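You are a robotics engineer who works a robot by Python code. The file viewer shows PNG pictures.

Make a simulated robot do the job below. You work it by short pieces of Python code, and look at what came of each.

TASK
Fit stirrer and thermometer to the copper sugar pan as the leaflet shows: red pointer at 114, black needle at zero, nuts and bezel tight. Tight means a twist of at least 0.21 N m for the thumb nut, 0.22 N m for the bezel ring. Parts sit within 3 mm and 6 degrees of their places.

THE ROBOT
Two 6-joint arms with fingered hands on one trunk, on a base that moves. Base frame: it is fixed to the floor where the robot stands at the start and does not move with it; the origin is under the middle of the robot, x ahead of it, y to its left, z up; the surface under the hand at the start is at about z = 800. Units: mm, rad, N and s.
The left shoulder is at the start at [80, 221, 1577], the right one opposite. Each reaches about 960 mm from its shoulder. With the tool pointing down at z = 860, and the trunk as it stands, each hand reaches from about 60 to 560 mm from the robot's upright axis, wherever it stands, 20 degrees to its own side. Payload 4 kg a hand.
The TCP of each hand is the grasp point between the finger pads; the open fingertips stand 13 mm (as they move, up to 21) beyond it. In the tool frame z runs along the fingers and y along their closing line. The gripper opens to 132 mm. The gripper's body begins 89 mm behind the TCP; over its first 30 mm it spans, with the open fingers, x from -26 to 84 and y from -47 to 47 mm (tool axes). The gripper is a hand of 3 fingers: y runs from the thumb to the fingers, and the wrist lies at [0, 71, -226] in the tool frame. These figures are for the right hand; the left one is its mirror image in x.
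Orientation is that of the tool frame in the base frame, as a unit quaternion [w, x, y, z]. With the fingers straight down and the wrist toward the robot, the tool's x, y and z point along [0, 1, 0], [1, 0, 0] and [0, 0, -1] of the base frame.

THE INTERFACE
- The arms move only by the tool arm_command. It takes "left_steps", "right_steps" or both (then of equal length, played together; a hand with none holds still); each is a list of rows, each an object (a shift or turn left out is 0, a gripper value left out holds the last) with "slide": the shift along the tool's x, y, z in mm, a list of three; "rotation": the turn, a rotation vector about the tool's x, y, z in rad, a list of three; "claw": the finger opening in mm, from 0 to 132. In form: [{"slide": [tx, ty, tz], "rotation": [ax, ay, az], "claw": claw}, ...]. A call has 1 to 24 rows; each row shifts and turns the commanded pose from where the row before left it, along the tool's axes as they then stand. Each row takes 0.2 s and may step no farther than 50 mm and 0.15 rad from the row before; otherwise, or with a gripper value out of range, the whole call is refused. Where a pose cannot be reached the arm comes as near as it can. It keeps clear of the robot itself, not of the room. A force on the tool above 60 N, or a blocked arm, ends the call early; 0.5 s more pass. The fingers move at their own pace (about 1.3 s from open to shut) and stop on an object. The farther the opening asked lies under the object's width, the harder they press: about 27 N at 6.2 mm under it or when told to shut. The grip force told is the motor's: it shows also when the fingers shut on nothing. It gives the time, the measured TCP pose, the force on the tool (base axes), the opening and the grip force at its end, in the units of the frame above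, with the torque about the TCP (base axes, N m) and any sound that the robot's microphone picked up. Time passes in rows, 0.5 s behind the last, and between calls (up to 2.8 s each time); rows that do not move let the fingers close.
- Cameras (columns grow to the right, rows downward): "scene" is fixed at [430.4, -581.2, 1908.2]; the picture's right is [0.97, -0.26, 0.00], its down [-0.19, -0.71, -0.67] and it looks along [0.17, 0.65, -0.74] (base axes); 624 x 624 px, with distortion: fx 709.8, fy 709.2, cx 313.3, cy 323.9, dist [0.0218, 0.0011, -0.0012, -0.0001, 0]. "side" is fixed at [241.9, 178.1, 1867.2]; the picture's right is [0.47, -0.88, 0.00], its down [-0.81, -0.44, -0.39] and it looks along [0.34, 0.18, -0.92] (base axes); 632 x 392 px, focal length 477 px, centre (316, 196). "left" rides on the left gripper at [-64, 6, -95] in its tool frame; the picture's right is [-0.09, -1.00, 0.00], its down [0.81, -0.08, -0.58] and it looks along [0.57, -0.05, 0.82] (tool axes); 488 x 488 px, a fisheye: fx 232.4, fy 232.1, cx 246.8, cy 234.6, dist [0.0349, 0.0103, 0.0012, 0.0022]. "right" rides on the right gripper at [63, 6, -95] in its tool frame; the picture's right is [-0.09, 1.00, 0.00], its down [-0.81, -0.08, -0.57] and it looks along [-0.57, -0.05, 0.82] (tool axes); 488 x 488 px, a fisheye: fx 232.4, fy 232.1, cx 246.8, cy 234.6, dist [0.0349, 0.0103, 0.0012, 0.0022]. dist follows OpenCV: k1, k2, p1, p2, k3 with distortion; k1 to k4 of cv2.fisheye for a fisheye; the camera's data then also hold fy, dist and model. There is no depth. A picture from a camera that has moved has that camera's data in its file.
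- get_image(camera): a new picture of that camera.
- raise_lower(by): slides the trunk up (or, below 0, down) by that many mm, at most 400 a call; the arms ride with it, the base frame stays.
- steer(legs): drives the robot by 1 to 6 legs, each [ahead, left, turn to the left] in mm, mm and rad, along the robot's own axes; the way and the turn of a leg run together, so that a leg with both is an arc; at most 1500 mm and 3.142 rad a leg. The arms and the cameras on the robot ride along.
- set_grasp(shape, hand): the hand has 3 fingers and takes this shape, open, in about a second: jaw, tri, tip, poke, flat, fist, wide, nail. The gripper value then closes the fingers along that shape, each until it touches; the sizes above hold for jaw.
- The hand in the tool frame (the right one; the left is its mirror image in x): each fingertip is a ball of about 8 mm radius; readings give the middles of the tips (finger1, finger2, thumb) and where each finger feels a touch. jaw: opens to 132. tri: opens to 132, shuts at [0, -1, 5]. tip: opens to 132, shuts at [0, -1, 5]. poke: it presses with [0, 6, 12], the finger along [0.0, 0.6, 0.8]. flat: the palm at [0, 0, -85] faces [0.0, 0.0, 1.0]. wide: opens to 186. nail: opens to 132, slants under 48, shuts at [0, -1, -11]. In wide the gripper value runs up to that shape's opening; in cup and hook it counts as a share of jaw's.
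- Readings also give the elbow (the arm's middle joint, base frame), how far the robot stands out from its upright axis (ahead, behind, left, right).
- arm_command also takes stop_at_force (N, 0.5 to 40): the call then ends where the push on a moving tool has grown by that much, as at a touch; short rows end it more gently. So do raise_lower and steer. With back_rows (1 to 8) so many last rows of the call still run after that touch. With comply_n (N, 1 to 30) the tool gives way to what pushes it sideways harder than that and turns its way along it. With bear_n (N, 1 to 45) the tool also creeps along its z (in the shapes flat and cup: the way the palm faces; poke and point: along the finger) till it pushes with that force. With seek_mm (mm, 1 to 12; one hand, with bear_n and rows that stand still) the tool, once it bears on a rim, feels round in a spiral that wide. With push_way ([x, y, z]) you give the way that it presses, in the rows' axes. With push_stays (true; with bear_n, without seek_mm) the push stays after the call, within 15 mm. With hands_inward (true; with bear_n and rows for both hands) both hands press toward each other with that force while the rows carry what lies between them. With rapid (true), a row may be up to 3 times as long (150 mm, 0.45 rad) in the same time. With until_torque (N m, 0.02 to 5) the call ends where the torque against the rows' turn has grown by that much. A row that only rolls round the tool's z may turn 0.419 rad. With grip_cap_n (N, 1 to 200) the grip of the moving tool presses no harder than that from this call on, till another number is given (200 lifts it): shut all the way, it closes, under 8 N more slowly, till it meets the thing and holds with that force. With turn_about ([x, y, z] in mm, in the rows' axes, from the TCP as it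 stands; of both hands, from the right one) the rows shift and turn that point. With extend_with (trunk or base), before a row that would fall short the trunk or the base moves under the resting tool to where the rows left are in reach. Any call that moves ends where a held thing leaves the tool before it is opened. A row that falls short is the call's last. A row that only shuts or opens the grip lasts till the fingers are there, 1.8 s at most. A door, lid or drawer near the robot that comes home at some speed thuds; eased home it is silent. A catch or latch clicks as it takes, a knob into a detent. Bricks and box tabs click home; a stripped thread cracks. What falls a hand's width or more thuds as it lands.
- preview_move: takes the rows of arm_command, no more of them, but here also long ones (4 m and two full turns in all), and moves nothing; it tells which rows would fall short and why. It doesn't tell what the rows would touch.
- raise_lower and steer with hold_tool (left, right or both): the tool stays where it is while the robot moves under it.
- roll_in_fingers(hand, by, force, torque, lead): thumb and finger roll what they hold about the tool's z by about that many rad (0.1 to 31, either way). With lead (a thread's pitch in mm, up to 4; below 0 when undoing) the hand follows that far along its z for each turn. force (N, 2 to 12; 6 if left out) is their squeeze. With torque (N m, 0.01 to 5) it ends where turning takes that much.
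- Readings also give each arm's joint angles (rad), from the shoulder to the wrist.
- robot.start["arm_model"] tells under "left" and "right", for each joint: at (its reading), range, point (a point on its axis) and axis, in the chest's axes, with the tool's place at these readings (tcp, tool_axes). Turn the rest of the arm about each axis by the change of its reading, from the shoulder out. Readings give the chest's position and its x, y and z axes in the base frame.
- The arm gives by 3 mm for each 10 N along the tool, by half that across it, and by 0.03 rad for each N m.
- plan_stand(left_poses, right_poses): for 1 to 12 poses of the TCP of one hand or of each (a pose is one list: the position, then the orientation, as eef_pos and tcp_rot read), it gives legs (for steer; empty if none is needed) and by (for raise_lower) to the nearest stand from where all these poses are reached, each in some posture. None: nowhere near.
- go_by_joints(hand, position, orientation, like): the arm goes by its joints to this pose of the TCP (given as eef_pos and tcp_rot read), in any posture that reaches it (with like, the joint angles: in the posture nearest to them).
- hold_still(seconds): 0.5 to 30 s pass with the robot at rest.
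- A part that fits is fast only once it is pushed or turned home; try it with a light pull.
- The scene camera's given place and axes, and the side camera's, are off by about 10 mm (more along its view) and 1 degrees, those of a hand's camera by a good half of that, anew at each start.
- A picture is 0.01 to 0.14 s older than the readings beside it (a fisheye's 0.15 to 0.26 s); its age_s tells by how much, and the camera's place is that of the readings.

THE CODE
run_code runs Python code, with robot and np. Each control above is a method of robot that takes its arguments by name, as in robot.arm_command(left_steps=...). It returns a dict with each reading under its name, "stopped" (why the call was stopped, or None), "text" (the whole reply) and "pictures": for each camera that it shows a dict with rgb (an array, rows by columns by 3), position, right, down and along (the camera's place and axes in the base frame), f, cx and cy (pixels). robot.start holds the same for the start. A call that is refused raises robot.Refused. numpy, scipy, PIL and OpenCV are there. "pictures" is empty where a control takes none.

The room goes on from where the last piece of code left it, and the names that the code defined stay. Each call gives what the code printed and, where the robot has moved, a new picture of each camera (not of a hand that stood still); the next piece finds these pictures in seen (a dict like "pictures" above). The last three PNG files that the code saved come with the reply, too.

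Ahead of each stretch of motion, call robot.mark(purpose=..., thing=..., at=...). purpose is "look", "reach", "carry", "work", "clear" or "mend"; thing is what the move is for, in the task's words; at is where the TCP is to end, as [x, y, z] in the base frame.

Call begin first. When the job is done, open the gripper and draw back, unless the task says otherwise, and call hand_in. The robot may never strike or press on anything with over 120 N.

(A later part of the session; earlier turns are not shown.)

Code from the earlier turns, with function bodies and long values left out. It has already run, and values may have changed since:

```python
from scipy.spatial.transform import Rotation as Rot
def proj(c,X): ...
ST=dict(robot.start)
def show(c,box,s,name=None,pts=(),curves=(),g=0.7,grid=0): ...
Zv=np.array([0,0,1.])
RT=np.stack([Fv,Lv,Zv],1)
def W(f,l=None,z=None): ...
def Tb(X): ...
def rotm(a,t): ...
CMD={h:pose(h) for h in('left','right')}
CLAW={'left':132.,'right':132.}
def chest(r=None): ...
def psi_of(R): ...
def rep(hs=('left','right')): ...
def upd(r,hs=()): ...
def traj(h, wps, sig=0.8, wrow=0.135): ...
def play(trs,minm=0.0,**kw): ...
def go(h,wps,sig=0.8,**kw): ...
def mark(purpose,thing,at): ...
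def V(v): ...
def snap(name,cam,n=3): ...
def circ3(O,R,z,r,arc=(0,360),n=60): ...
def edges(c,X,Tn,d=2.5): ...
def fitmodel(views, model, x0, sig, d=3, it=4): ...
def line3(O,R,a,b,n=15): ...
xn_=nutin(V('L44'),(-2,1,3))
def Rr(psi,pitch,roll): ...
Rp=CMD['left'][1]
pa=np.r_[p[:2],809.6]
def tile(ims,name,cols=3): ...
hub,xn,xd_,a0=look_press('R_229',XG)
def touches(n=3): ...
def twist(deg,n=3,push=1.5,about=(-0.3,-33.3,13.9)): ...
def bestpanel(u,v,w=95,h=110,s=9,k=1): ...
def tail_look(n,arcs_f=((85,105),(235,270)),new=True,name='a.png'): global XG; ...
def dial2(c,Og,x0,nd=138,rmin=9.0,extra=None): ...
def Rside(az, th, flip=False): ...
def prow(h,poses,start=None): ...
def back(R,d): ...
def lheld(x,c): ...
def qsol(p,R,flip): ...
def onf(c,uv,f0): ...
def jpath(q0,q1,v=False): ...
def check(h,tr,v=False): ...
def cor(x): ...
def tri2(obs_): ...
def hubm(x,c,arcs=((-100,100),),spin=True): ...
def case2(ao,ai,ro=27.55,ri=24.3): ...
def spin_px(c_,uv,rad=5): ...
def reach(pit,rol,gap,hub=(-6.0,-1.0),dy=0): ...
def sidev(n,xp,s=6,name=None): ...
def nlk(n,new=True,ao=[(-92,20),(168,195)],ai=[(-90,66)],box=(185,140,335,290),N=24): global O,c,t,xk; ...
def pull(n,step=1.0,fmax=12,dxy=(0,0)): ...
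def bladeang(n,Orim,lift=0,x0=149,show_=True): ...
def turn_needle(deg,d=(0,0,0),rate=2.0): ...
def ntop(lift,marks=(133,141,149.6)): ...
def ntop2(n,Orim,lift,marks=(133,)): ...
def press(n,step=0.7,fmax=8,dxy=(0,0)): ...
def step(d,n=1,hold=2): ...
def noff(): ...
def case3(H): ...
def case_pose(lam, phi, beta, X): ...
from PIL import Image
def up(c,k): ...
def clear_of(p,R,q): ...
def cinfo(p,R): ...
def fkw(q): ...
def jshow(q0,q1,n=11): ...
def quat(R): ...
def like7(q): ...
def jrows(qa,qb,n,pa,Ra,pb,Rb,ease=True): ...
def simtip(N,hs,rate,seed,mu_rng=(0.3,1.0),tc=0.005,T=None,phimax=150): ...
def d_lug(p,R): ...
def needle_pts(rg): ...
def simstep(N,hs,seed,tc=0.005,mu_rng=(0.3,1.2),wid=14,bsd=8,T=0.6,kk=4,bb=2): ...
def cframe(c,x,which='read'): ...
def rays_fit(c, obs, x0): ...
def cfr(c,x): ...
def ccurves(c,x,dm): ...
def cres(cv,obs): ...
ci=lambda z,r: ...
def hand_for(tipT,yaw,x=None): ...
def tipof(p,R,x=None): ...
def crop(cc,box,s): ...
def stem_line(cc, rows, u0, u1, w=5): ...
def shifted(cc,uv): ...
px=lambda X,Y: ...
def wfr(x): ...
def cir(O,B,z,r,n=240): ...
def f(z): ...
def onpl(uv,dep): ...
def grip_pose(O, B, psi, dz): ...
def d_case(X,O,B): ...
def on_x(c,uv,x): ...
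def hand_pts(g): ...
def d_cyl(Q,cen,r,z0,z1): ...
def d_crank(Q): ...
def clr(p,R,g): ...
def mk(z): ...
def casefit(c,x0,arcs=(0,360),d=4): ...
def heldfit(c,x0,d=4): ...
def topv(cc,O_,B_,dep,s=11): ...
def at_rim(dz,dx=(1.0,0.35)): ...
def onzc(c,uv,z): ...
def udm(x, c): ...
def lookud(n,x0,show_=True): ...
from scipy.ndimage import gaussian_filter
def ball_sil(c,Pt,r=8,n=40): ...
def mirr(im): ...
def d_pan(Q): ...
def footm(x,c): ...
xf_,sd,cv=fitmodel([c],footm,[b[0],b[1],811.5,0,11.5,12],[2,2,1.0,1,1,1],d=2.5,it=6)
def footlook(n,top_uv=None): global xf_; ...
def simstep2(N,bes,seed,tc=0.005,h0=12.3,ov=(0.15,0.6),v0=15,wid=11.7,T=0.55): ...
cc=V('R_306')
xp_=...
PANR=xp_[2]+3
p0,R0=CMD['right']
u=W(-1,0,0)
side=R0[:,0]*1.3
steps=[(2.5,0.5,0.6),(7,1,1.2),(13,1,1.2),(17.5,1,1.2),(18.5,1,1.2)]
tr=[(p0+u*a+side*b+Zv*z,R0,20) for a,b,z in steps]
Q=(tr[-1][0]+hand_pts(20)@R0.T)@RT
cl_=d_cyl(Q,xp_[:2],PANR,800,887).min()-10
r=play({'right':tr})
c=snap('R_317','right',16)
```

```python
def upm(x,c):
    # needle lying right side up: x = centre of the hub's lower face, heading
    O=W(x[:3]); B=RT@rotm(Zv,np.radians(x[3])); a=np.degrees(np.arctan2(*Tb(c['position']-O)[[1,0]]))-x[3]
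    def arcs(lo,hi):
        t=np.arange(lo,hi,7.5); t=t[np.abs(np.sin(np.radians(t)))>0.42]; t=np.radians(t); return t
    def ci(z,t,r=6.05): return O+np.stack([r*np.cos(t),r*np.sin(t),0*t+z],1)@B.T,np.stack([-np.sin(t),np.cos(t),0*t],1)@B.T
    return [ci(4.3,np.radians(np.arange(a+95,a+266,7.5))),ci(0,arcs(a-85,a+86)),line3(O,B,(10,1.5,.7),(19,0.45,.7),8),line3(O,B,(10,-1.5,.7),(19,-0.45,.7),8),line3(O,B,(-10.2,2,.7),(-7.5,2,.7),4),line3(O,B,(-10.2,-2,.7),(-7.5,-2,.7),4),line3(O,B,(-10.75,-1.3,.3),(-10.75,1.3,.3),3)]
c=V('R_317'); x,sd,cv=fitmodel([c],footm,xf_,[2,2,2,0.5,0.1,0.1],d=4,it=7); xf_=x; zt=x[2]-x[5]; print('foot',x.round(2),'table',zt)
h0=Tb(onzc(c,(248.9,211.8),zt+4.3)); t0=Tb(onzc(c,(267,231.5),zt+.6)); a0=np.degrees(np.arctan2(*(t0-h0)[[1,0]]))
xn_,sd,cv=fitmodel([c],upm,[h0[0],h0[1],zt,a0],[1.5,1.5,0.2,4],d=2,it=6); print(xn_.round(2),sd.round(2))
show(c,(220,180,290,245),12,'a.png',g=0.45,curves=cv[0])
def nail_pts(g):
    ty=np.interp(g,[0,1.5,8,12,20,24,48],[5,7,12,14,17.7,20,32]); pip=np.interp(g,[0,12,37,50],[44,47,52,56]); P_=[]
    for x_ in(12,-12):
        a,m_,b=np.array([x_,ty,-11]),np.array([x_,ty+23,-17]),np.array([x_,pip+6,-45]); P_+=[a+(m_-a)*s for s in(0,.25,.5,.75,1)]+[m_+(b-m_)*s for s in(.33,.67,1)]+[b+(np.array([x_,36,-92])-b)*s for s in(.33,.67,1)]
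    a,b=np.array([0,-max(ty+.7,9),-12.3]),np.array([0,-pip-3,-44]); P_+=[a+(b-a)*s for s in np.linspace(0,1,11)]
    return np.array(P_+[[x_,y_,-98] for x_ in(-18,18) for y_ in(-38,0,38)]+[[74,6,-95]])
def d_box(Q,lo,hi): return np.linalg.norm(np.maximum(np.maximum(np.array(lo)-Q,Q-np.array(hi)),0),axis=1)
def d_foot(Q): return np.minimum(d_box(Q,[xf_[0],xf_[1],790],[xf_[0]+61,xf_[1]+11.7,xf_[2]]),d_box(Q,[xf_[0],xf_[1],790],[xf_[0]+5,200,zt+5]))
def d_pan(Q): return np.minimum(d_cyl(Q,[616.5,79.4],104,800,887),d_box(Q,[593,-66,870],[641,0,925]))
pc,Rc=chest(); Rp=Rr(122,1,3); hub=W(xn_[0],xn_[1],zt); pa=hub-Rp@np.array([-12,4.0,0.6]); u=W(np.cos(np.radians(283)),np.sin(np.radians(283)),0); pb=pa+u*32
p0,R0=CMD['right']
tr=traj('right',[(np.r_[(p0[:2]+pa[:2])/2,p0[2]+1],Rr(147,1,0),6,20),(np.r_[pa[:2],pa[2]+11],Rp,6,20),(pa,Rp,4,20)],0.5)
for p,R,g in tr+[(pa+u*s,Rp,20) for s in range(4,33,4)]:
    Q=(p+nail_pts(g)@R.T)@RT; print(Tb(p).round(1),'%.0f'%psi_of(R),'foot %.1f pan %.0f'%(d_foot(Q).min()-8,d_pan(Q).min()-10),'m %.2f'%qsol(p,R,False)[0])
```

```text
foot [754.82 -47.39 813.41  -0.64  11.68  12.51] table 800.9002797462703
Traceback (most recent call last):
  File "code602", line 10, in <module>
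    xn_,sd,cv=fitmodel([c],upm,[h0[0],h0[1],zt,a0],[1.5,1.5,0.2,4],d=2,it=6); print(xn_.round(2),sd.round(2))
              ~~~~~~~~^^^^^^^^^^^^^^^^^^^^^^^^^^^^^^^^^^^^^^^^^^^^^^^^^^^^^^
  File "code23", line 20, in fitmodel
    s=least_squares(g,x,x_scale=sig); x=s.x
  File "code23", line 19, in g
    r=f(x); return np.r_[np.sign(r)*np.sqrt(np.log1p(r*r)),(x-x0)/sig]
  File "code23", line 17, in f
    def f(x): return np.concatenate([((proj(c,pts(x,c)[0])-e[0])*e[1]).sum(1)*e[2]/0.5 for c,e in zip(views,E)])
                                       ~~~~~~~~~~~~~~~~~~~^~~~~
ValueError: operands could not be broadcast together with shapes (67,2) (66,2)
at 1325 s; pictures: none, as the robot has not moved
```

```python
def upmodel(c,x0):
    a=np.degrees(np.arctan2(*Tb(c['position']-W(x0[:3]))[[1,0]]))-x0[3]; t0=np.arange(a-85,a+86,7.5); t0=np.radians(t0[np.abs(np.sin(np.radians(t0)))>0.42]); t1=np.radians(np.arange(a+95,a+266,7.5))
    def m(x,c):
        O=W(x[:3]); B=RT@rotm(Zv,np.radians(x[3]))
        def ci(z,t,r=6.05): return O+np.stack([r*np.cos(t),r*np.sin(t),0*t+z],1)@B.T,np.stack([-np.sin(t),np.cos(t),0*t],1)@B.T
        return [ci(4.3,t1),ci(0,t0),line3(O,B,(10,1.5,.7),(19,0.45,.7),8),line3(O,B,(10,-1.5,.7),(19,-0.45,.7),8),line3(O,B,(-10.2,2,.7),(-7.5,2,.7),4),line3(O,B,(-10.2,-2,.7),(-7.5,-2,.7),4),line3(O,B,(-10.75,-1.3,.3),(-10.75,1.3,.3),3)]
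    return m
x0=[h0[0],h0[1],zt,a0]; xn_,sd,cv=fitmodel([c],upmodel(c,x0),x0,[1.5,1.5,0.2,4],d=2,it=6); print(xn_.round(2),sd.round(2))
show(c,(220,180,290,245),12,'a.png',g=0.45,curves=cv[0])
def nail_pts(g):
    ty=np.interp(g,[0,1.5,8,12,20,24,48],[5,7,12,14,17.7,20,32]); pip=np.interp(g,[0,12,37,50],[44,47,52,56]); P_=[]
    for x_ in(12,-12):
        a,m_,b=np.array([x_,ty,-11]),np.array([x_,ty+23,-17]),np.array([x_,pip+6,-45]); P_+=[a+(m_-a)*s for s in(0,.25,.5,.75,1)]+[m_+(b-m_)*s for s in(.33,.67,1)]+[b+(np.array([x_,36,-92])-b)*s for s in(.33,.67,1)]
    a,b=np.array([0,-max(ty+.7,9),-12.3]),np.array([0,-pip-3,-44]); P_+=[a+(b-a)*s for s in np.linspace(0,1,11)]
    return np.array(P_+[[x_,y_,-98] for x_ in(-18,18) for y_ in(-38,0,38)]+[[74,6,-95]])
def d_box(Q,lo,hi): return np.linalg.norm(np.maximum(np.maximum(np.array(lo)-Q,Q-np.array(hi)),0),axis=1)
def d_foot(Q): return np.minimum(d_box(Q,[xf_[0],xf_[1],790],[xf_[0]+61,xf_[1]+11.7,xf_[2]]),d_box(Q,[xf_[0],xf_[1],790],[xf_[0]+5,200,zt+5]))
def d_pan(Q): return np.minimum(d_cyl(Q,[616.5,79.4],104,800,887),d_box(Q,[593,-66,870],[641,0,925]))
pc,Rc=chest(); Rp=Rr(122,1,3); hub=W(xn_[0],xn_[1],zt); pa=hub-Rp@np.array([-12,4.0,0.6]); u=W(np.cos(np.radians(283)),np.sin(np.radians(283)),0); pb=pa+u*32
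p0,R0=CMD['right']
tr=traj('right',[(np.r_[(p0[:2]+pa[:2])/2,p0[2]+1],Rr(147,1,0),6,20),(np.r_[pa[:2],pa[2]+11],Rp,6,20),(pa,Rp,4,20)],0.5)
for p,R,g in tr+[(pa+u*s,Rp,20) for s in range(4,33,4)]:
    Q=(p+nail_pts(g)@R.T)@RT; print(Tb(p).round(1),'%.0f'%psi_of(R),'foot %.1f pan %.0f'%(d_foot(Q).min()-8,d_pan(Q).min()-10),'m %.2f'%qsol(p,R,False)[0])
```

```text
[744.62 -41.54 800.79 108.58] [0.07 0.15 0.19 0.34]
[740.7 -35.7 814.5] 170 foot 5.7 pan 5 m 0.74
[740.1 -37.9 814.8] 163 foot 5.9 pan 3 m 0.72
[739.5 -40.4 815.1] 156 foot 6.3 pan 2 m 0.68
[738.8 -42.8 815.3] 148 foot 7.4 pan 2 m 0.63
[738.2 -45.3 814.8] 140 foot 9.1 pan 4 m 0.57
[737.5 -47.8 814.2] 133 foot 11.5 pan 7 m 0.50
[736.9 -50.1 813.3] 126 foot 14.0 pan 7 m 0.43
[736.6 -51.2 810.8] 122 foot 11.7 pan 7 m 0.38
[736.6 -51.2 806.9] 122 foot 10.5 pan 7 m 0.34
[736.6 -51.2 803.4] 122 foot 10.2 pan 7 m 0.31
[736.6 -51.2 802.2] 122 foot 10.2 pan 7 m 0.30
[737.5 -55.1 802.2] 122 foot 8.3 pan 11 m 0.31
[738.4 -59.  802.2] 122 foot 7.3 pan 14 m 0.32
[739.3 -62.9 802.2] 122 foot 6.4 pan 18 m 0.32
[740.2 -66.8 802.2] 122 foot 5.5 pan 21 m 0.33
[741.1 -70.7 802.2] 122 foot 4.7 pan 25 m 0.33
[742.  -74.6 802.2] 122 foot 4.9 pan 29 m 0.34
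[742.9 -78.5 802.2] 122 foot 6.2 pan 32 m 0.35
[743.8 -82.4 802.2] 122 foot 7.3 pan 36 m 0.35
at 1325 s; pictures: a.png
```

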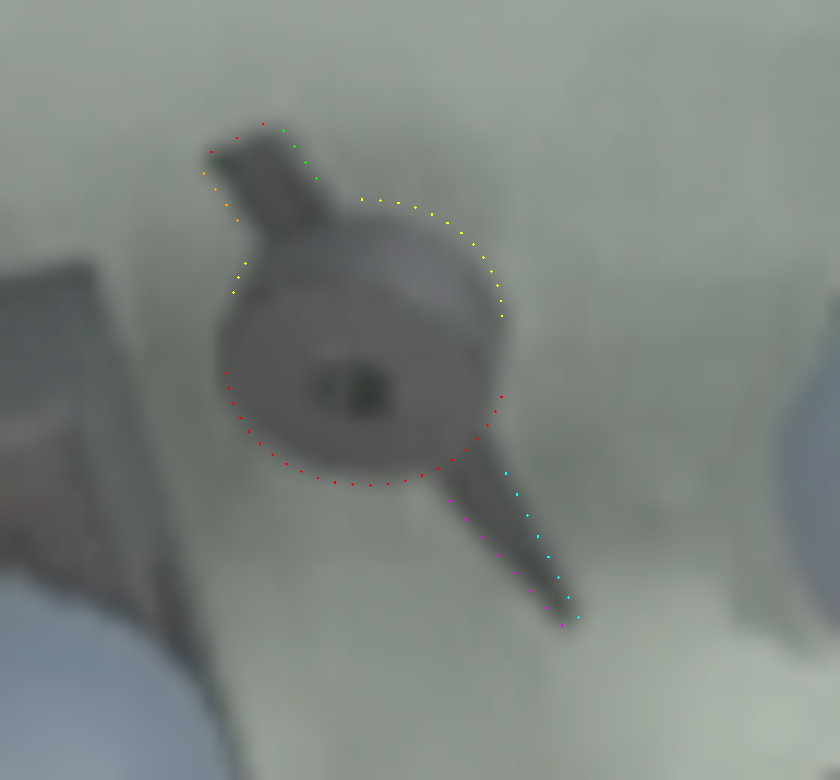

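```python
c=snap('R_318','right',30); cs=snap('S318','scene',12); cl=snap('L318','left',12)
f=c['f32']; a=np.clip((f[180:245,220:290]/110)**0.7*255,0,255).astype(np.uint8); i1=Image.fromarray(a).resize((70*12,65*12),Image.BICUBIC)
us=np.ravel(proj(cs,W(745,-41,802))); uv=np.ravel(proj(cl,W(745,-41,802)))
tile([i1.resize((650,604)),show(cs,(us[0]-14,us[1]-13,us[0]+14,us[1]+13),23.2,g=0.5),show(cl,(uv[0]-14,uv[1]-13,uv[0]+14,uv[1]+13),23.2,g=0.5)],'a.png',3); i1.save('b.png'); print(Tb(c['position']))
```

```text
[ 730.91 -103.51  908.05]
at 1325 s; pictures: a.png, b.png
```

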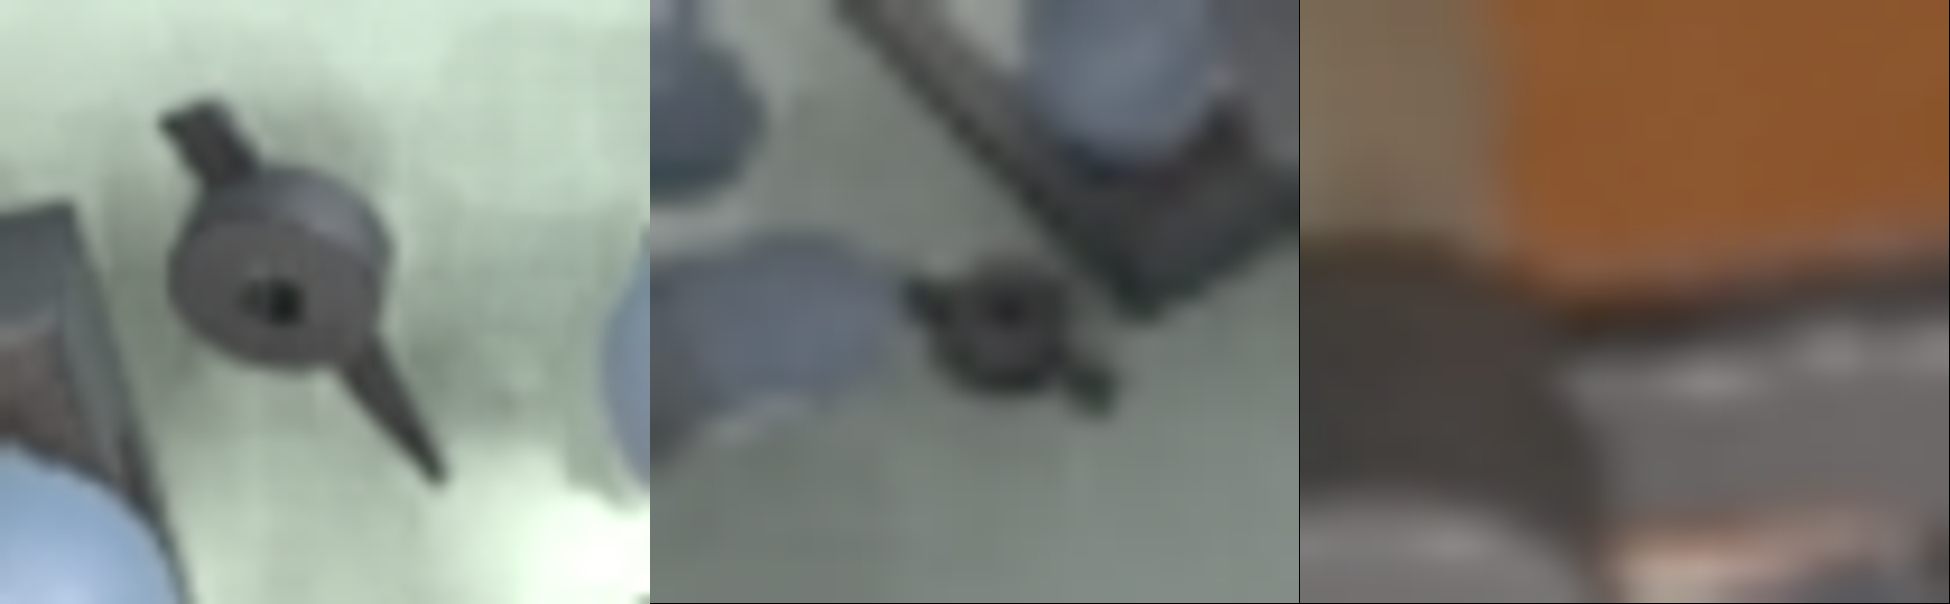

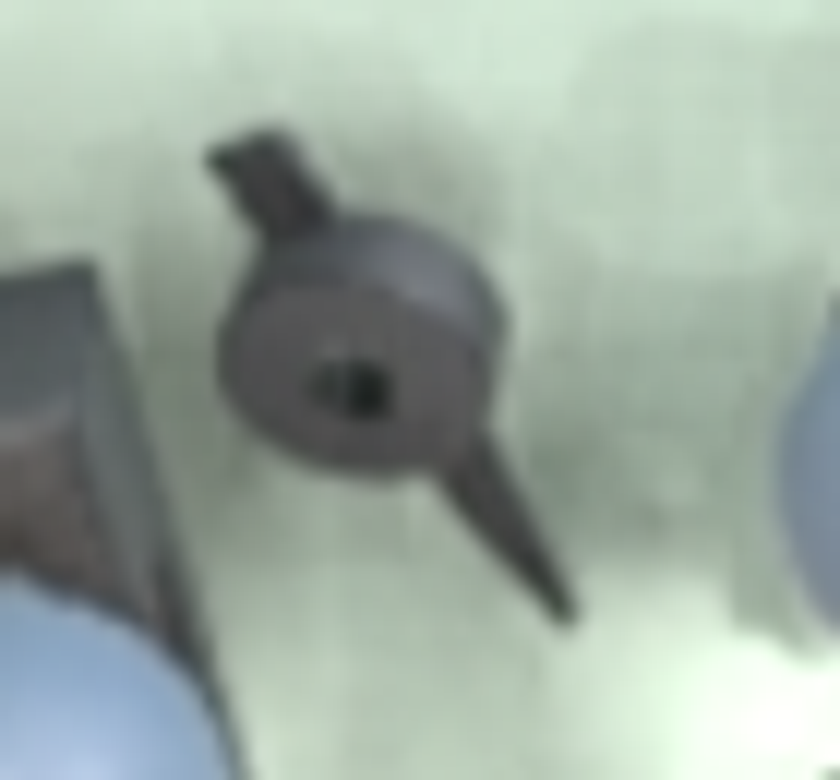

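```python
r=upd(robot.hold_still(seconds=1.0))
c=snap('R_319','right',30); f=c['f32']; a=np.clip((f[180:245,220:290]/110)**0.7*255,0,255).astype(np.uint8); i2=Image.fromarray(a).resize((70*12,65*12),Image.BICUBIC)
tile([i1,i2],'a.png',2)
```

```text
at 1326 s; pictures: scene, side, a.png
```

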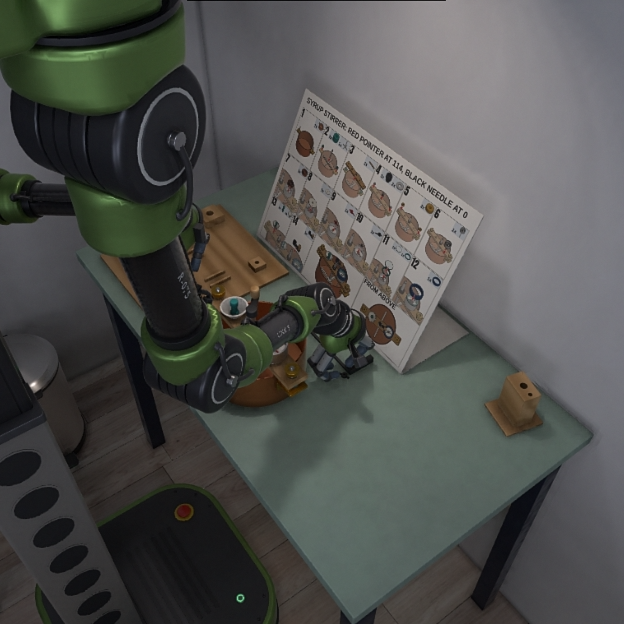

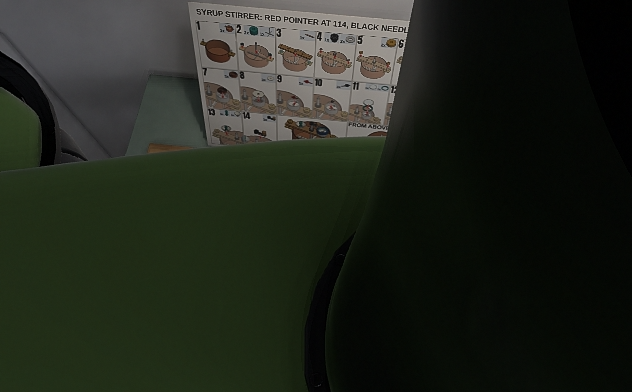

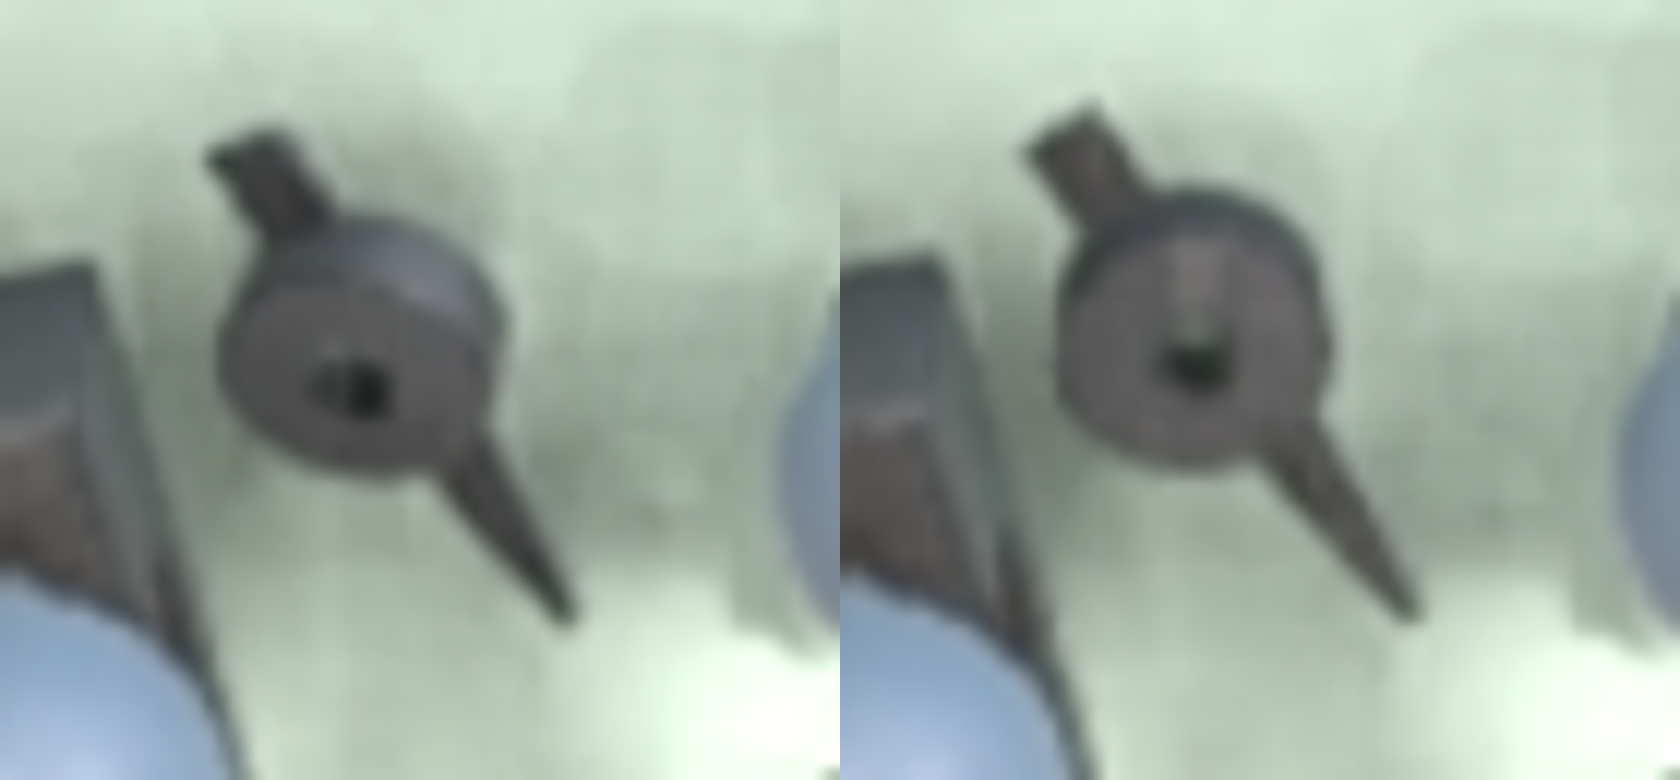

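```python
c=V('R_319'); h0=Tb(onzc(c,(220+355/12-.5,180+355/12-.5),zt+4.3)); x0=[h0[0],h0[1],zt,109]; xn_,sd,cv=fitmodel([c],upmodel(c,x0),x0,[1.5,1.5,0.2,4],d=2,it=6); print(xn_.round(2),sd.round(2))
hub=W(xn_[0],xn_[1],zt); pa=hub-Rp@np.array([-12,4.0,0.2]); pb=pa+u*31; p0,R0=CMD['right']
tr=traj('right',[(p0+W(1,-10,1),Rr(160,1,0),6,20),(np.r_[pa[:2],p0[2]+1]+W(1,-3,0),Rr(132,1,2),6,20),(np.r_[pa[:2],pa[2]+9],Rp,6,20),(pa+Zv*4,Rp,4,20)],0.5)
C=np.array([[d_foot((p+nail_pts(g)@R.T)@RT).min()-8,d_pan((p+nail_pts(g)@R.T)@RT).min()-10] for p,R,g in tr]); print(C.T.round(1))
mark('mend','push the black needle clear of the foot',pb)
r=play({'right':tr}); print(r['stopped'],r.get('right_touch'))
c=snap('R_320','right',16); x,sd,cv=fitmodel([c],footm,xf_,[2,2,2,0.5,0.1,0.1],d=4,it=7); print('foot',x.round(2))
uv=np.ravel(proj(c,hub)); p,R=c['tool']; print('hub in tool, expected',((hub-p)@R).round(1)); show(c,(uv[0]-55,uv[1]-55,uv[0]+55,uv[1]+55),9,'a.png',g=0.45,grid=10,curves=[proj(c,a) for a,b in upmodel(c,xn_)(xn_,c)]+cv[0])
```

```text
[745.1  -42.31 800.89 109.92] [0.06 0.13 0.19 0.34]
[[ 5.8  6.4  8.3 11.  14.5 14.3 11.3  9.9  9.6]
 [ 6.1  7.1  7.5  8.  10.  11.1  8.6  8.1  8.1]]
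right T [736.5 -51.9 805.9] psi 121.7 tilt 3.0 d_cmd [-0.6  0.2  0.1] 0.5 deg F [0.2 0.2 0. ] Tq [ 0.    0.   -0.02] gap 19.4 grip 0.1
None None
foot [756.22 -47.6  811.42  -0.8   11.74  12.52]
hub in tool, expected [-12.2   4.1   4.2]
at 1328 s; pictures: scene, right, side, a.png
```

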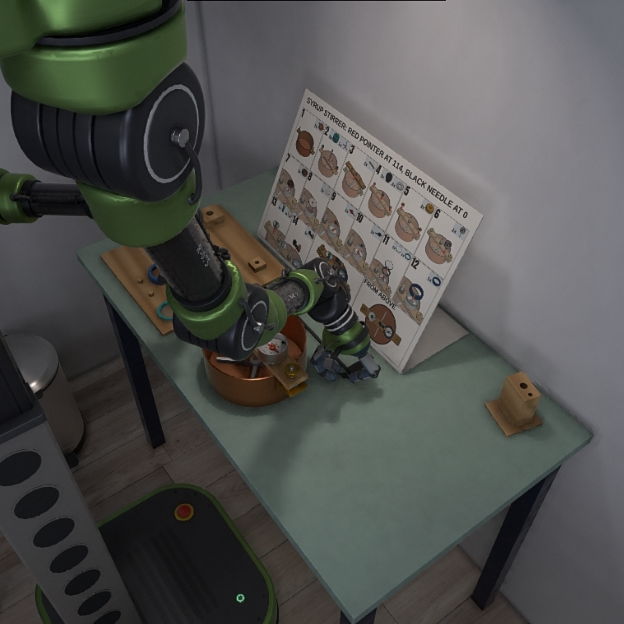

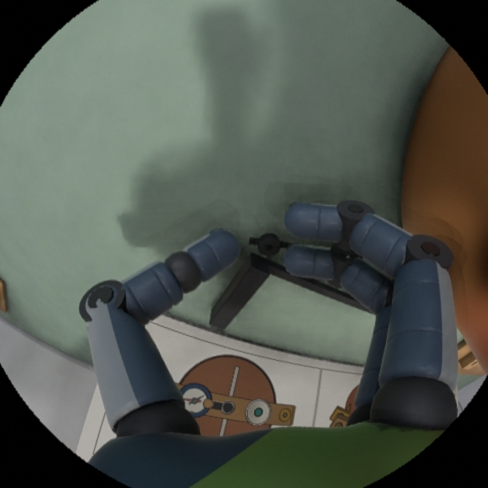

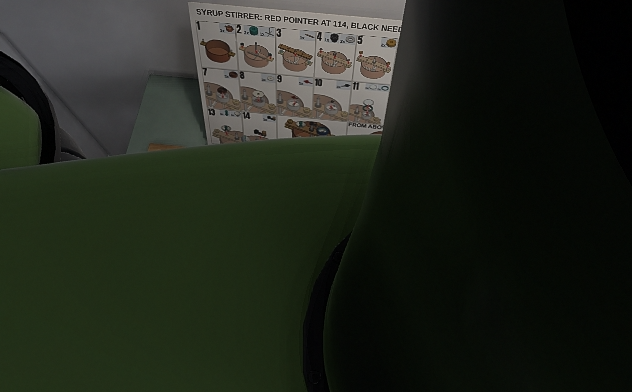

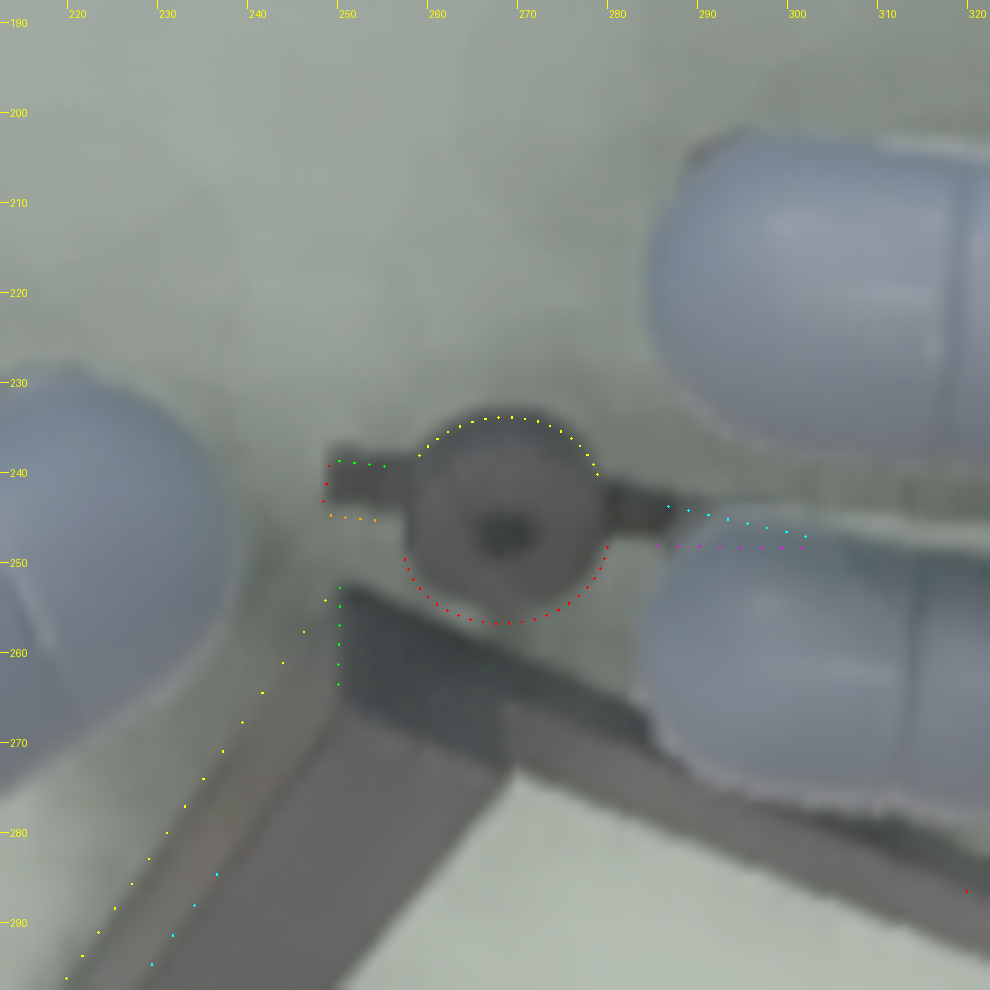

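```python
p0,R0=CMD['right']; p1=p0-Zv*5.0+R0[:,0]*0.3; p1[2]=p0[2]-5.0
r=go('right',[(p1,R0,2.5,20),(p1+u*8,R0,4,20),(p1+u*33,R0,7,20)],sig=0.35,stop_at_force=3); print(r['stopped'],r.get('right_touch'))
c=snap('R_321','right',16); show(c,(215,195,325,305),9,'a.png',g=0.45,grid=10)
```

```text
right T [744.3 -85.3 801.7] psi 121.9 tilt 3.0 d_cmd [ 0.1 -1.   0.9] 0.5 deg F [0.2 0.9 0.1] Tq [-0.01 -0.01 -0.02] gap 19.4 grip 0.1
None None
at 1330 s; pictures: scene, right, side, a.png
```

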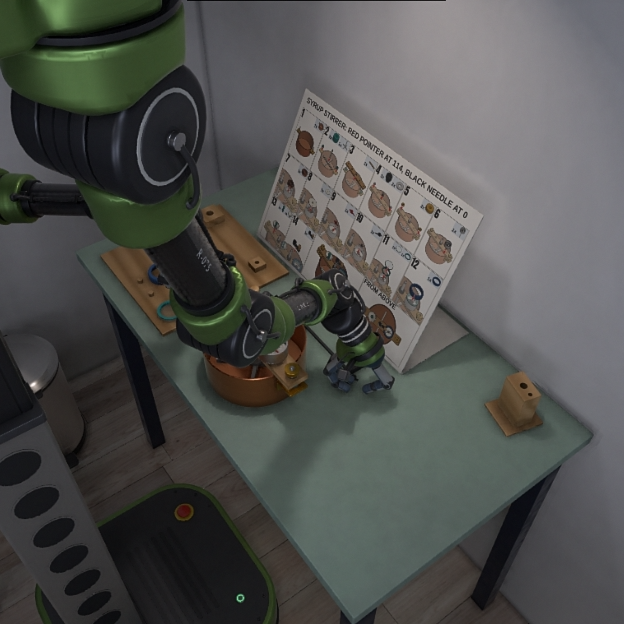

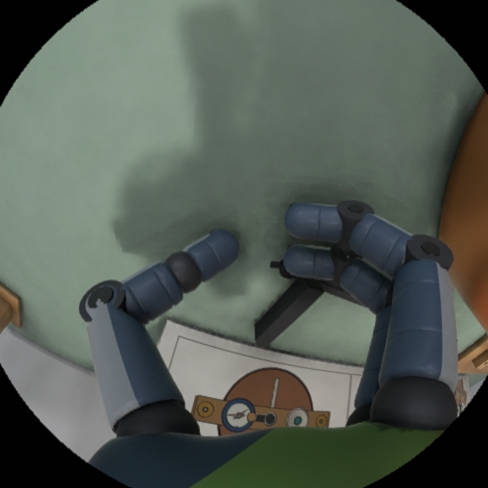

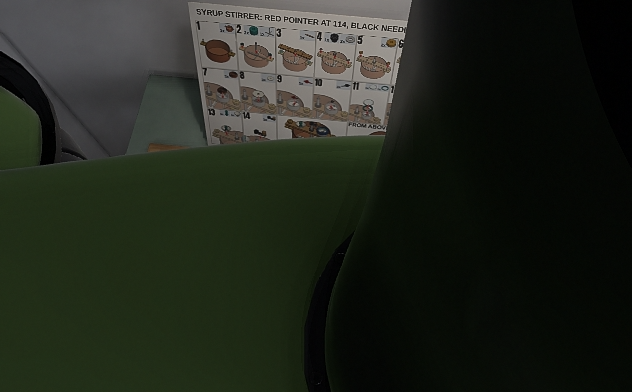

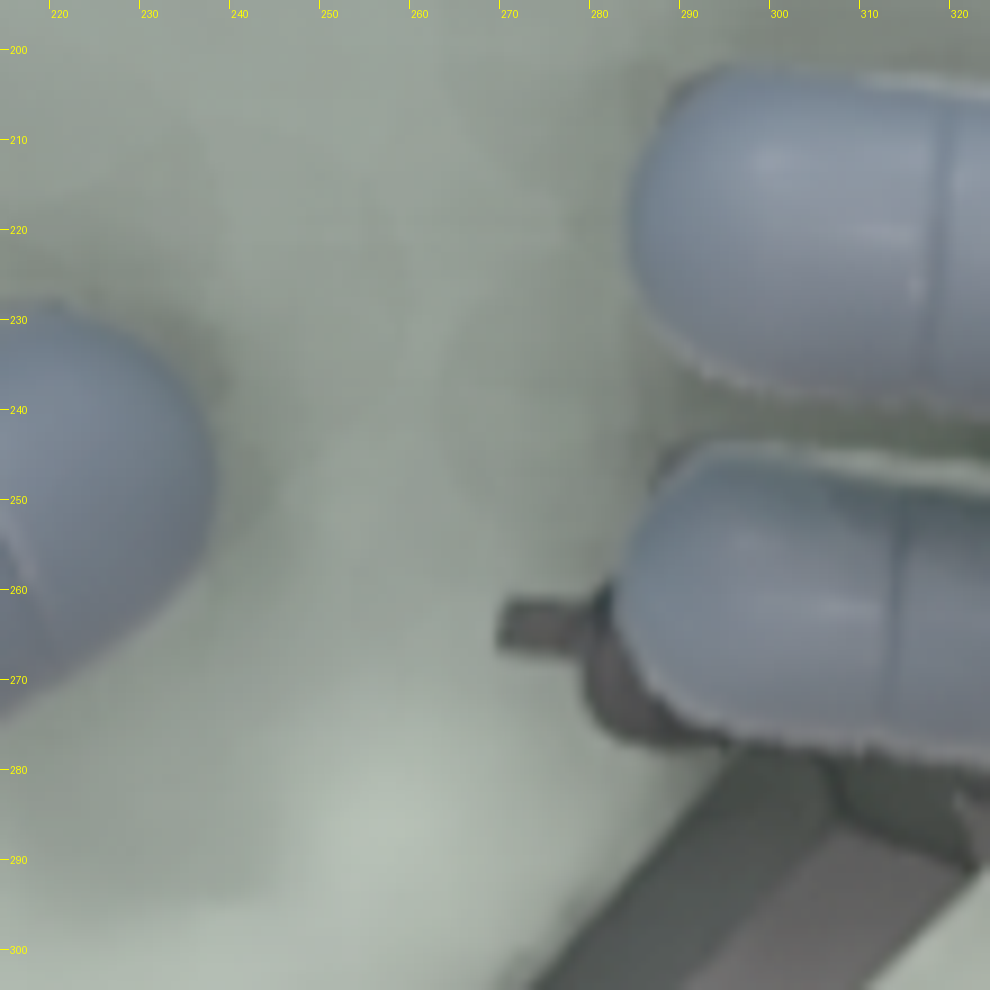

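```python
c=V('R_321'); p,R=c['tool']; zt=800.0
tl=Tb(onzc(c,(269.8,264.0),zt+.6)); hb=Tb(onzc(c,(289.0,269.0),zt+4.3)); print('tail end',tl.round(1),'hub',hb.round(1),'heading',np.degrees(np.arctan2(*(hb-tl)[[1,0]])),'corner',Tb(onzc(c,(307.5,286.5),zt+12.3)).round(1))
xf_[2]=zt+12.4; xf_[:2]=[756.2,-47.5]
hub=W(hb[0],hb[1],zt)
for ps in(150,158,166,174):
    Rn=Rr(ps,0,-3); pn=hub-Rn@np.array([6.5,-0.5,-0.4]); print(ps,[round(d_foot((pn+nail_pts(g)@Rn.T)@RT).min()-8,1) for g in(12,8,0)],round(d_pan((pn+nail_pts(12)@Rn.T)@RT).min()-10),qsol(pn,Rn,False))
```

```text
tail end [761.4 -68.7 800.6] hub [757.  -59.2 804.3] heading 114.6771116102993 corner [757.6 -47.8 812.3]
150 [np.float64(-5.2), np.float64(-6.9), np.float64(-8.0)] 28 (np.float64(0.49026205486091956), array([-0.43,  0.13,  0.95, -0.8 , -0.77, -1.68]))
158 [np.float64(-2.1), np.float64(-3.9), np.float64(-8.0)] 28 (np.float64(0.5295531972001208), array([-0.41,  0.11,  0.98, -0.75, -0.68, -1.84]))
166 [np.float64(0.9), np.float64(-1.0), np.float64(-7.8)] 30 (np.float64(0.5617931037952337), array([-0.39,  0.09,  1.01, -0.67, -0.59, -2.03]))
174 [np.float64(-0.6), np.float64(-0.8), np.float64(-5.2)] 33 (np.float64(0.586247423233408), array([-0.37,  0.08,  1.02, -0.54, -0.51, -2.26]))
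at 1330 s; pictures: none, as the robot has not moved
```

```python
p0,R0=CMD['right']; Rp=Rr(176,0,0); pa=hub-Rp@np.array([0,-6.5,0]); pa[2]=p0[2]+4
tr=traj('right',[(p0+W(-1.5,-1,6),R0,3,20),(W(746,-74,p0[2]+7),Rr(150,0,1),5,20),(np.r_[pa[:2],p0[2]+7],Rp,5,20),(pa,Rp,3,20)],0.5)
C=np.array([[d_foot((p+nail_pts(g)@R.T)@RT).min()-8,d_pan((p+nail_pts(g)@R.T)@RT).min()-10] for p,R,g in tr]); print(C.T.round(1),check('right',tr))
assert C.min()>2
mark('mend','push the black needle clear of the foot',pa+W(-26,-3,-4))
r=play({'right':tr}); print(r['stopped'],r.get('right_touch'))
def lookup(n,x0,zt,box=55):
    c=snap(n,'right',16); uv=np.ravel(proj(c,W(x0[0],x0[1],zt+4.3))); g_=gaussian_filter(c['f32'].mean(2),1.2); u0,v0=int(round(uv[0])),int(round(uv[1])); k=8; sub=g_[v0-k:v0+k+1,u0-k:u0+k+1]; j,i=np.unravel_index(sub.argmin(),sub.shape)
    h0=Tb(onzc(c,(u0-k+i,v0-k+j),zt+4.0)); best=None
    for da in(-16,-8,0,8,16):
        x1=[h0[0],h0[1],zt,x0[3]+da]; m=upmodel(c,x1); x,sd,cv=fitmodel([c],m,x1,[1.5,1.5,0.2,6],d=2.5,it=6)
        P_,T_=[np.concatenate(z) for z in zip(*m(x,c))]; e=edges(c,P_,T_,1.5); sc=(e[2]*np.exp(-((proj(c,P_)-e[0])**2).sum(1)/0.5)).sum()
        if best is None or sc>best[0]: best=(sc,x,cv)
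    sc,x,cv=best; p,R=c['tool']; print('needle',x.round(2),'hub bottom in tool',((W(x[:3])-p)@R).round(2),'blade off -x toward +y %.1f'%(x[3]-psi_of(R)+90),'score %.0f'%sc)
    show(c,(uv[0]-box,uv[1]-box*.8,uv[0]+box,uv[1]+box*.9),9,'a.png',g=0.45,curves=cv[0],grid=10); return x
xn_=lookup('R_322',[hb[0],hb[1],zt,112],zt)
```

```text
[[ 9.4 10.4 11.7 12.  12.2 12.9 13.6 14.1 13.7  8.2  5.8  5.4]
 [37.6 37.6 37.4 36.7 33.6 31.8 30.8 30.3 30.8 31.9 32.4 32.4]] 0.35126721436331876
right T [750.1 -57.8 806.3] psi 175.7 tilt 0.1 d_cmd [-0.4  1.   1.5] 0.4 deg F [-0.1  0.   0.2] Tq [ 0.01  0.02 -0.03] gap 19.4 grip 0.1
None None
needle [756.73 -56.99 800.11 110.51] hub bottom in tool [-2.2  -6.08  4.69] blade off -x toward +y 24.5 score 51
at 1333 s; pictures: scene, right, side, a.png
```

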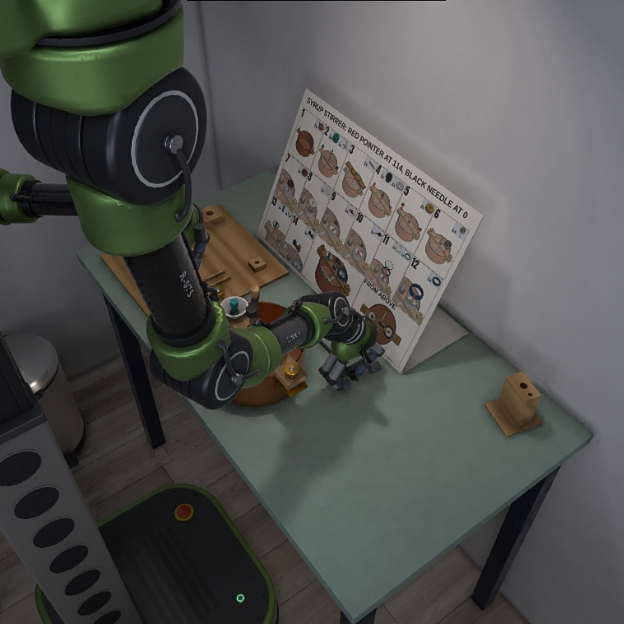

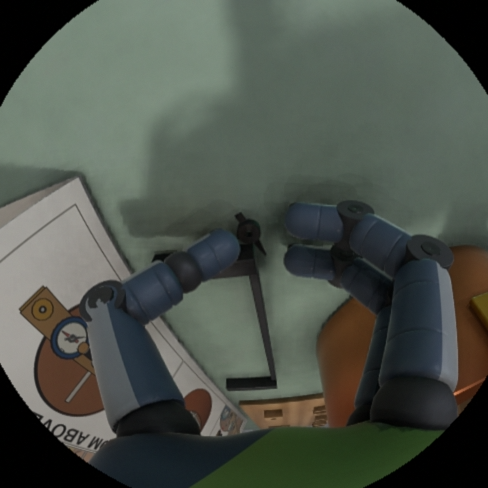

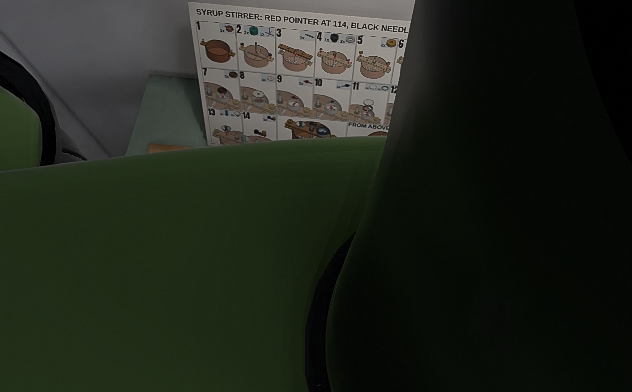

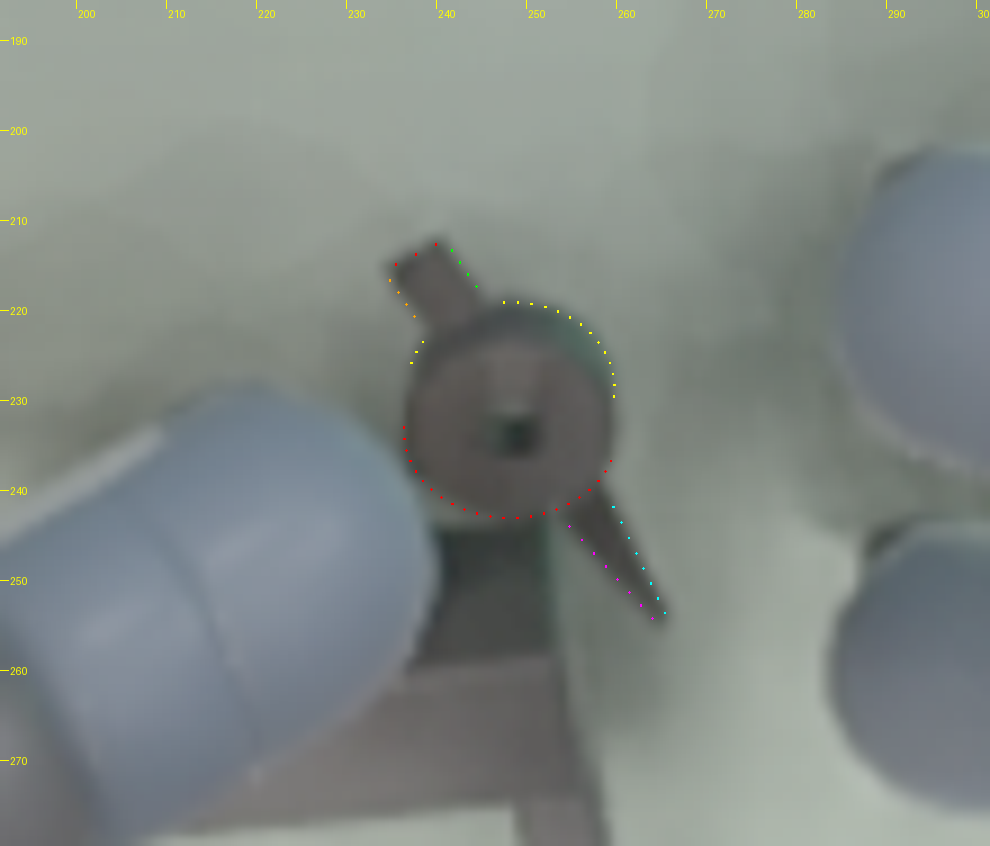

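```python
p0,R0=CMD['right']; p1=p0+W(0.3,1.0,-4.6); u=W(np.cos(np.radians(180)),np.sin(np.radians(180)),0)
r=go('right',[(p1,R0,2.5,20),(p1+u*6,R0,4,20),(p1+u*27,R0,7,20)],sig=0.35,stop_at_force=3); print(r['stopped'],r.get('right_touch'))
p,R=CMD['right']; e=Tb(p+R@np.array([-1.5,-9.5,0])); xn_=lookup('R_323',[e[0],e[1],zt,110],zt)
```

```text
right T [724.8 -58.4 799.6] psi 175.7 tilt 0.4 d_cmd [ 1.  -0.6 -0.6] 0.5 deg F [-0.2 -0.9  0.8] Tq [ 0.04  0.01 -0.01] gap 19.2 grip 0.1
None [None, None, [0.1, -18.1, -2.5]]
needle [735.62 -57.32 800.03 108.61] hub bottom in tool [ -1.27 -11.74   0.17] blade off -x toward +y 22.6 score 45
at 1335 s; pictures: scene, right, side, a.png
```

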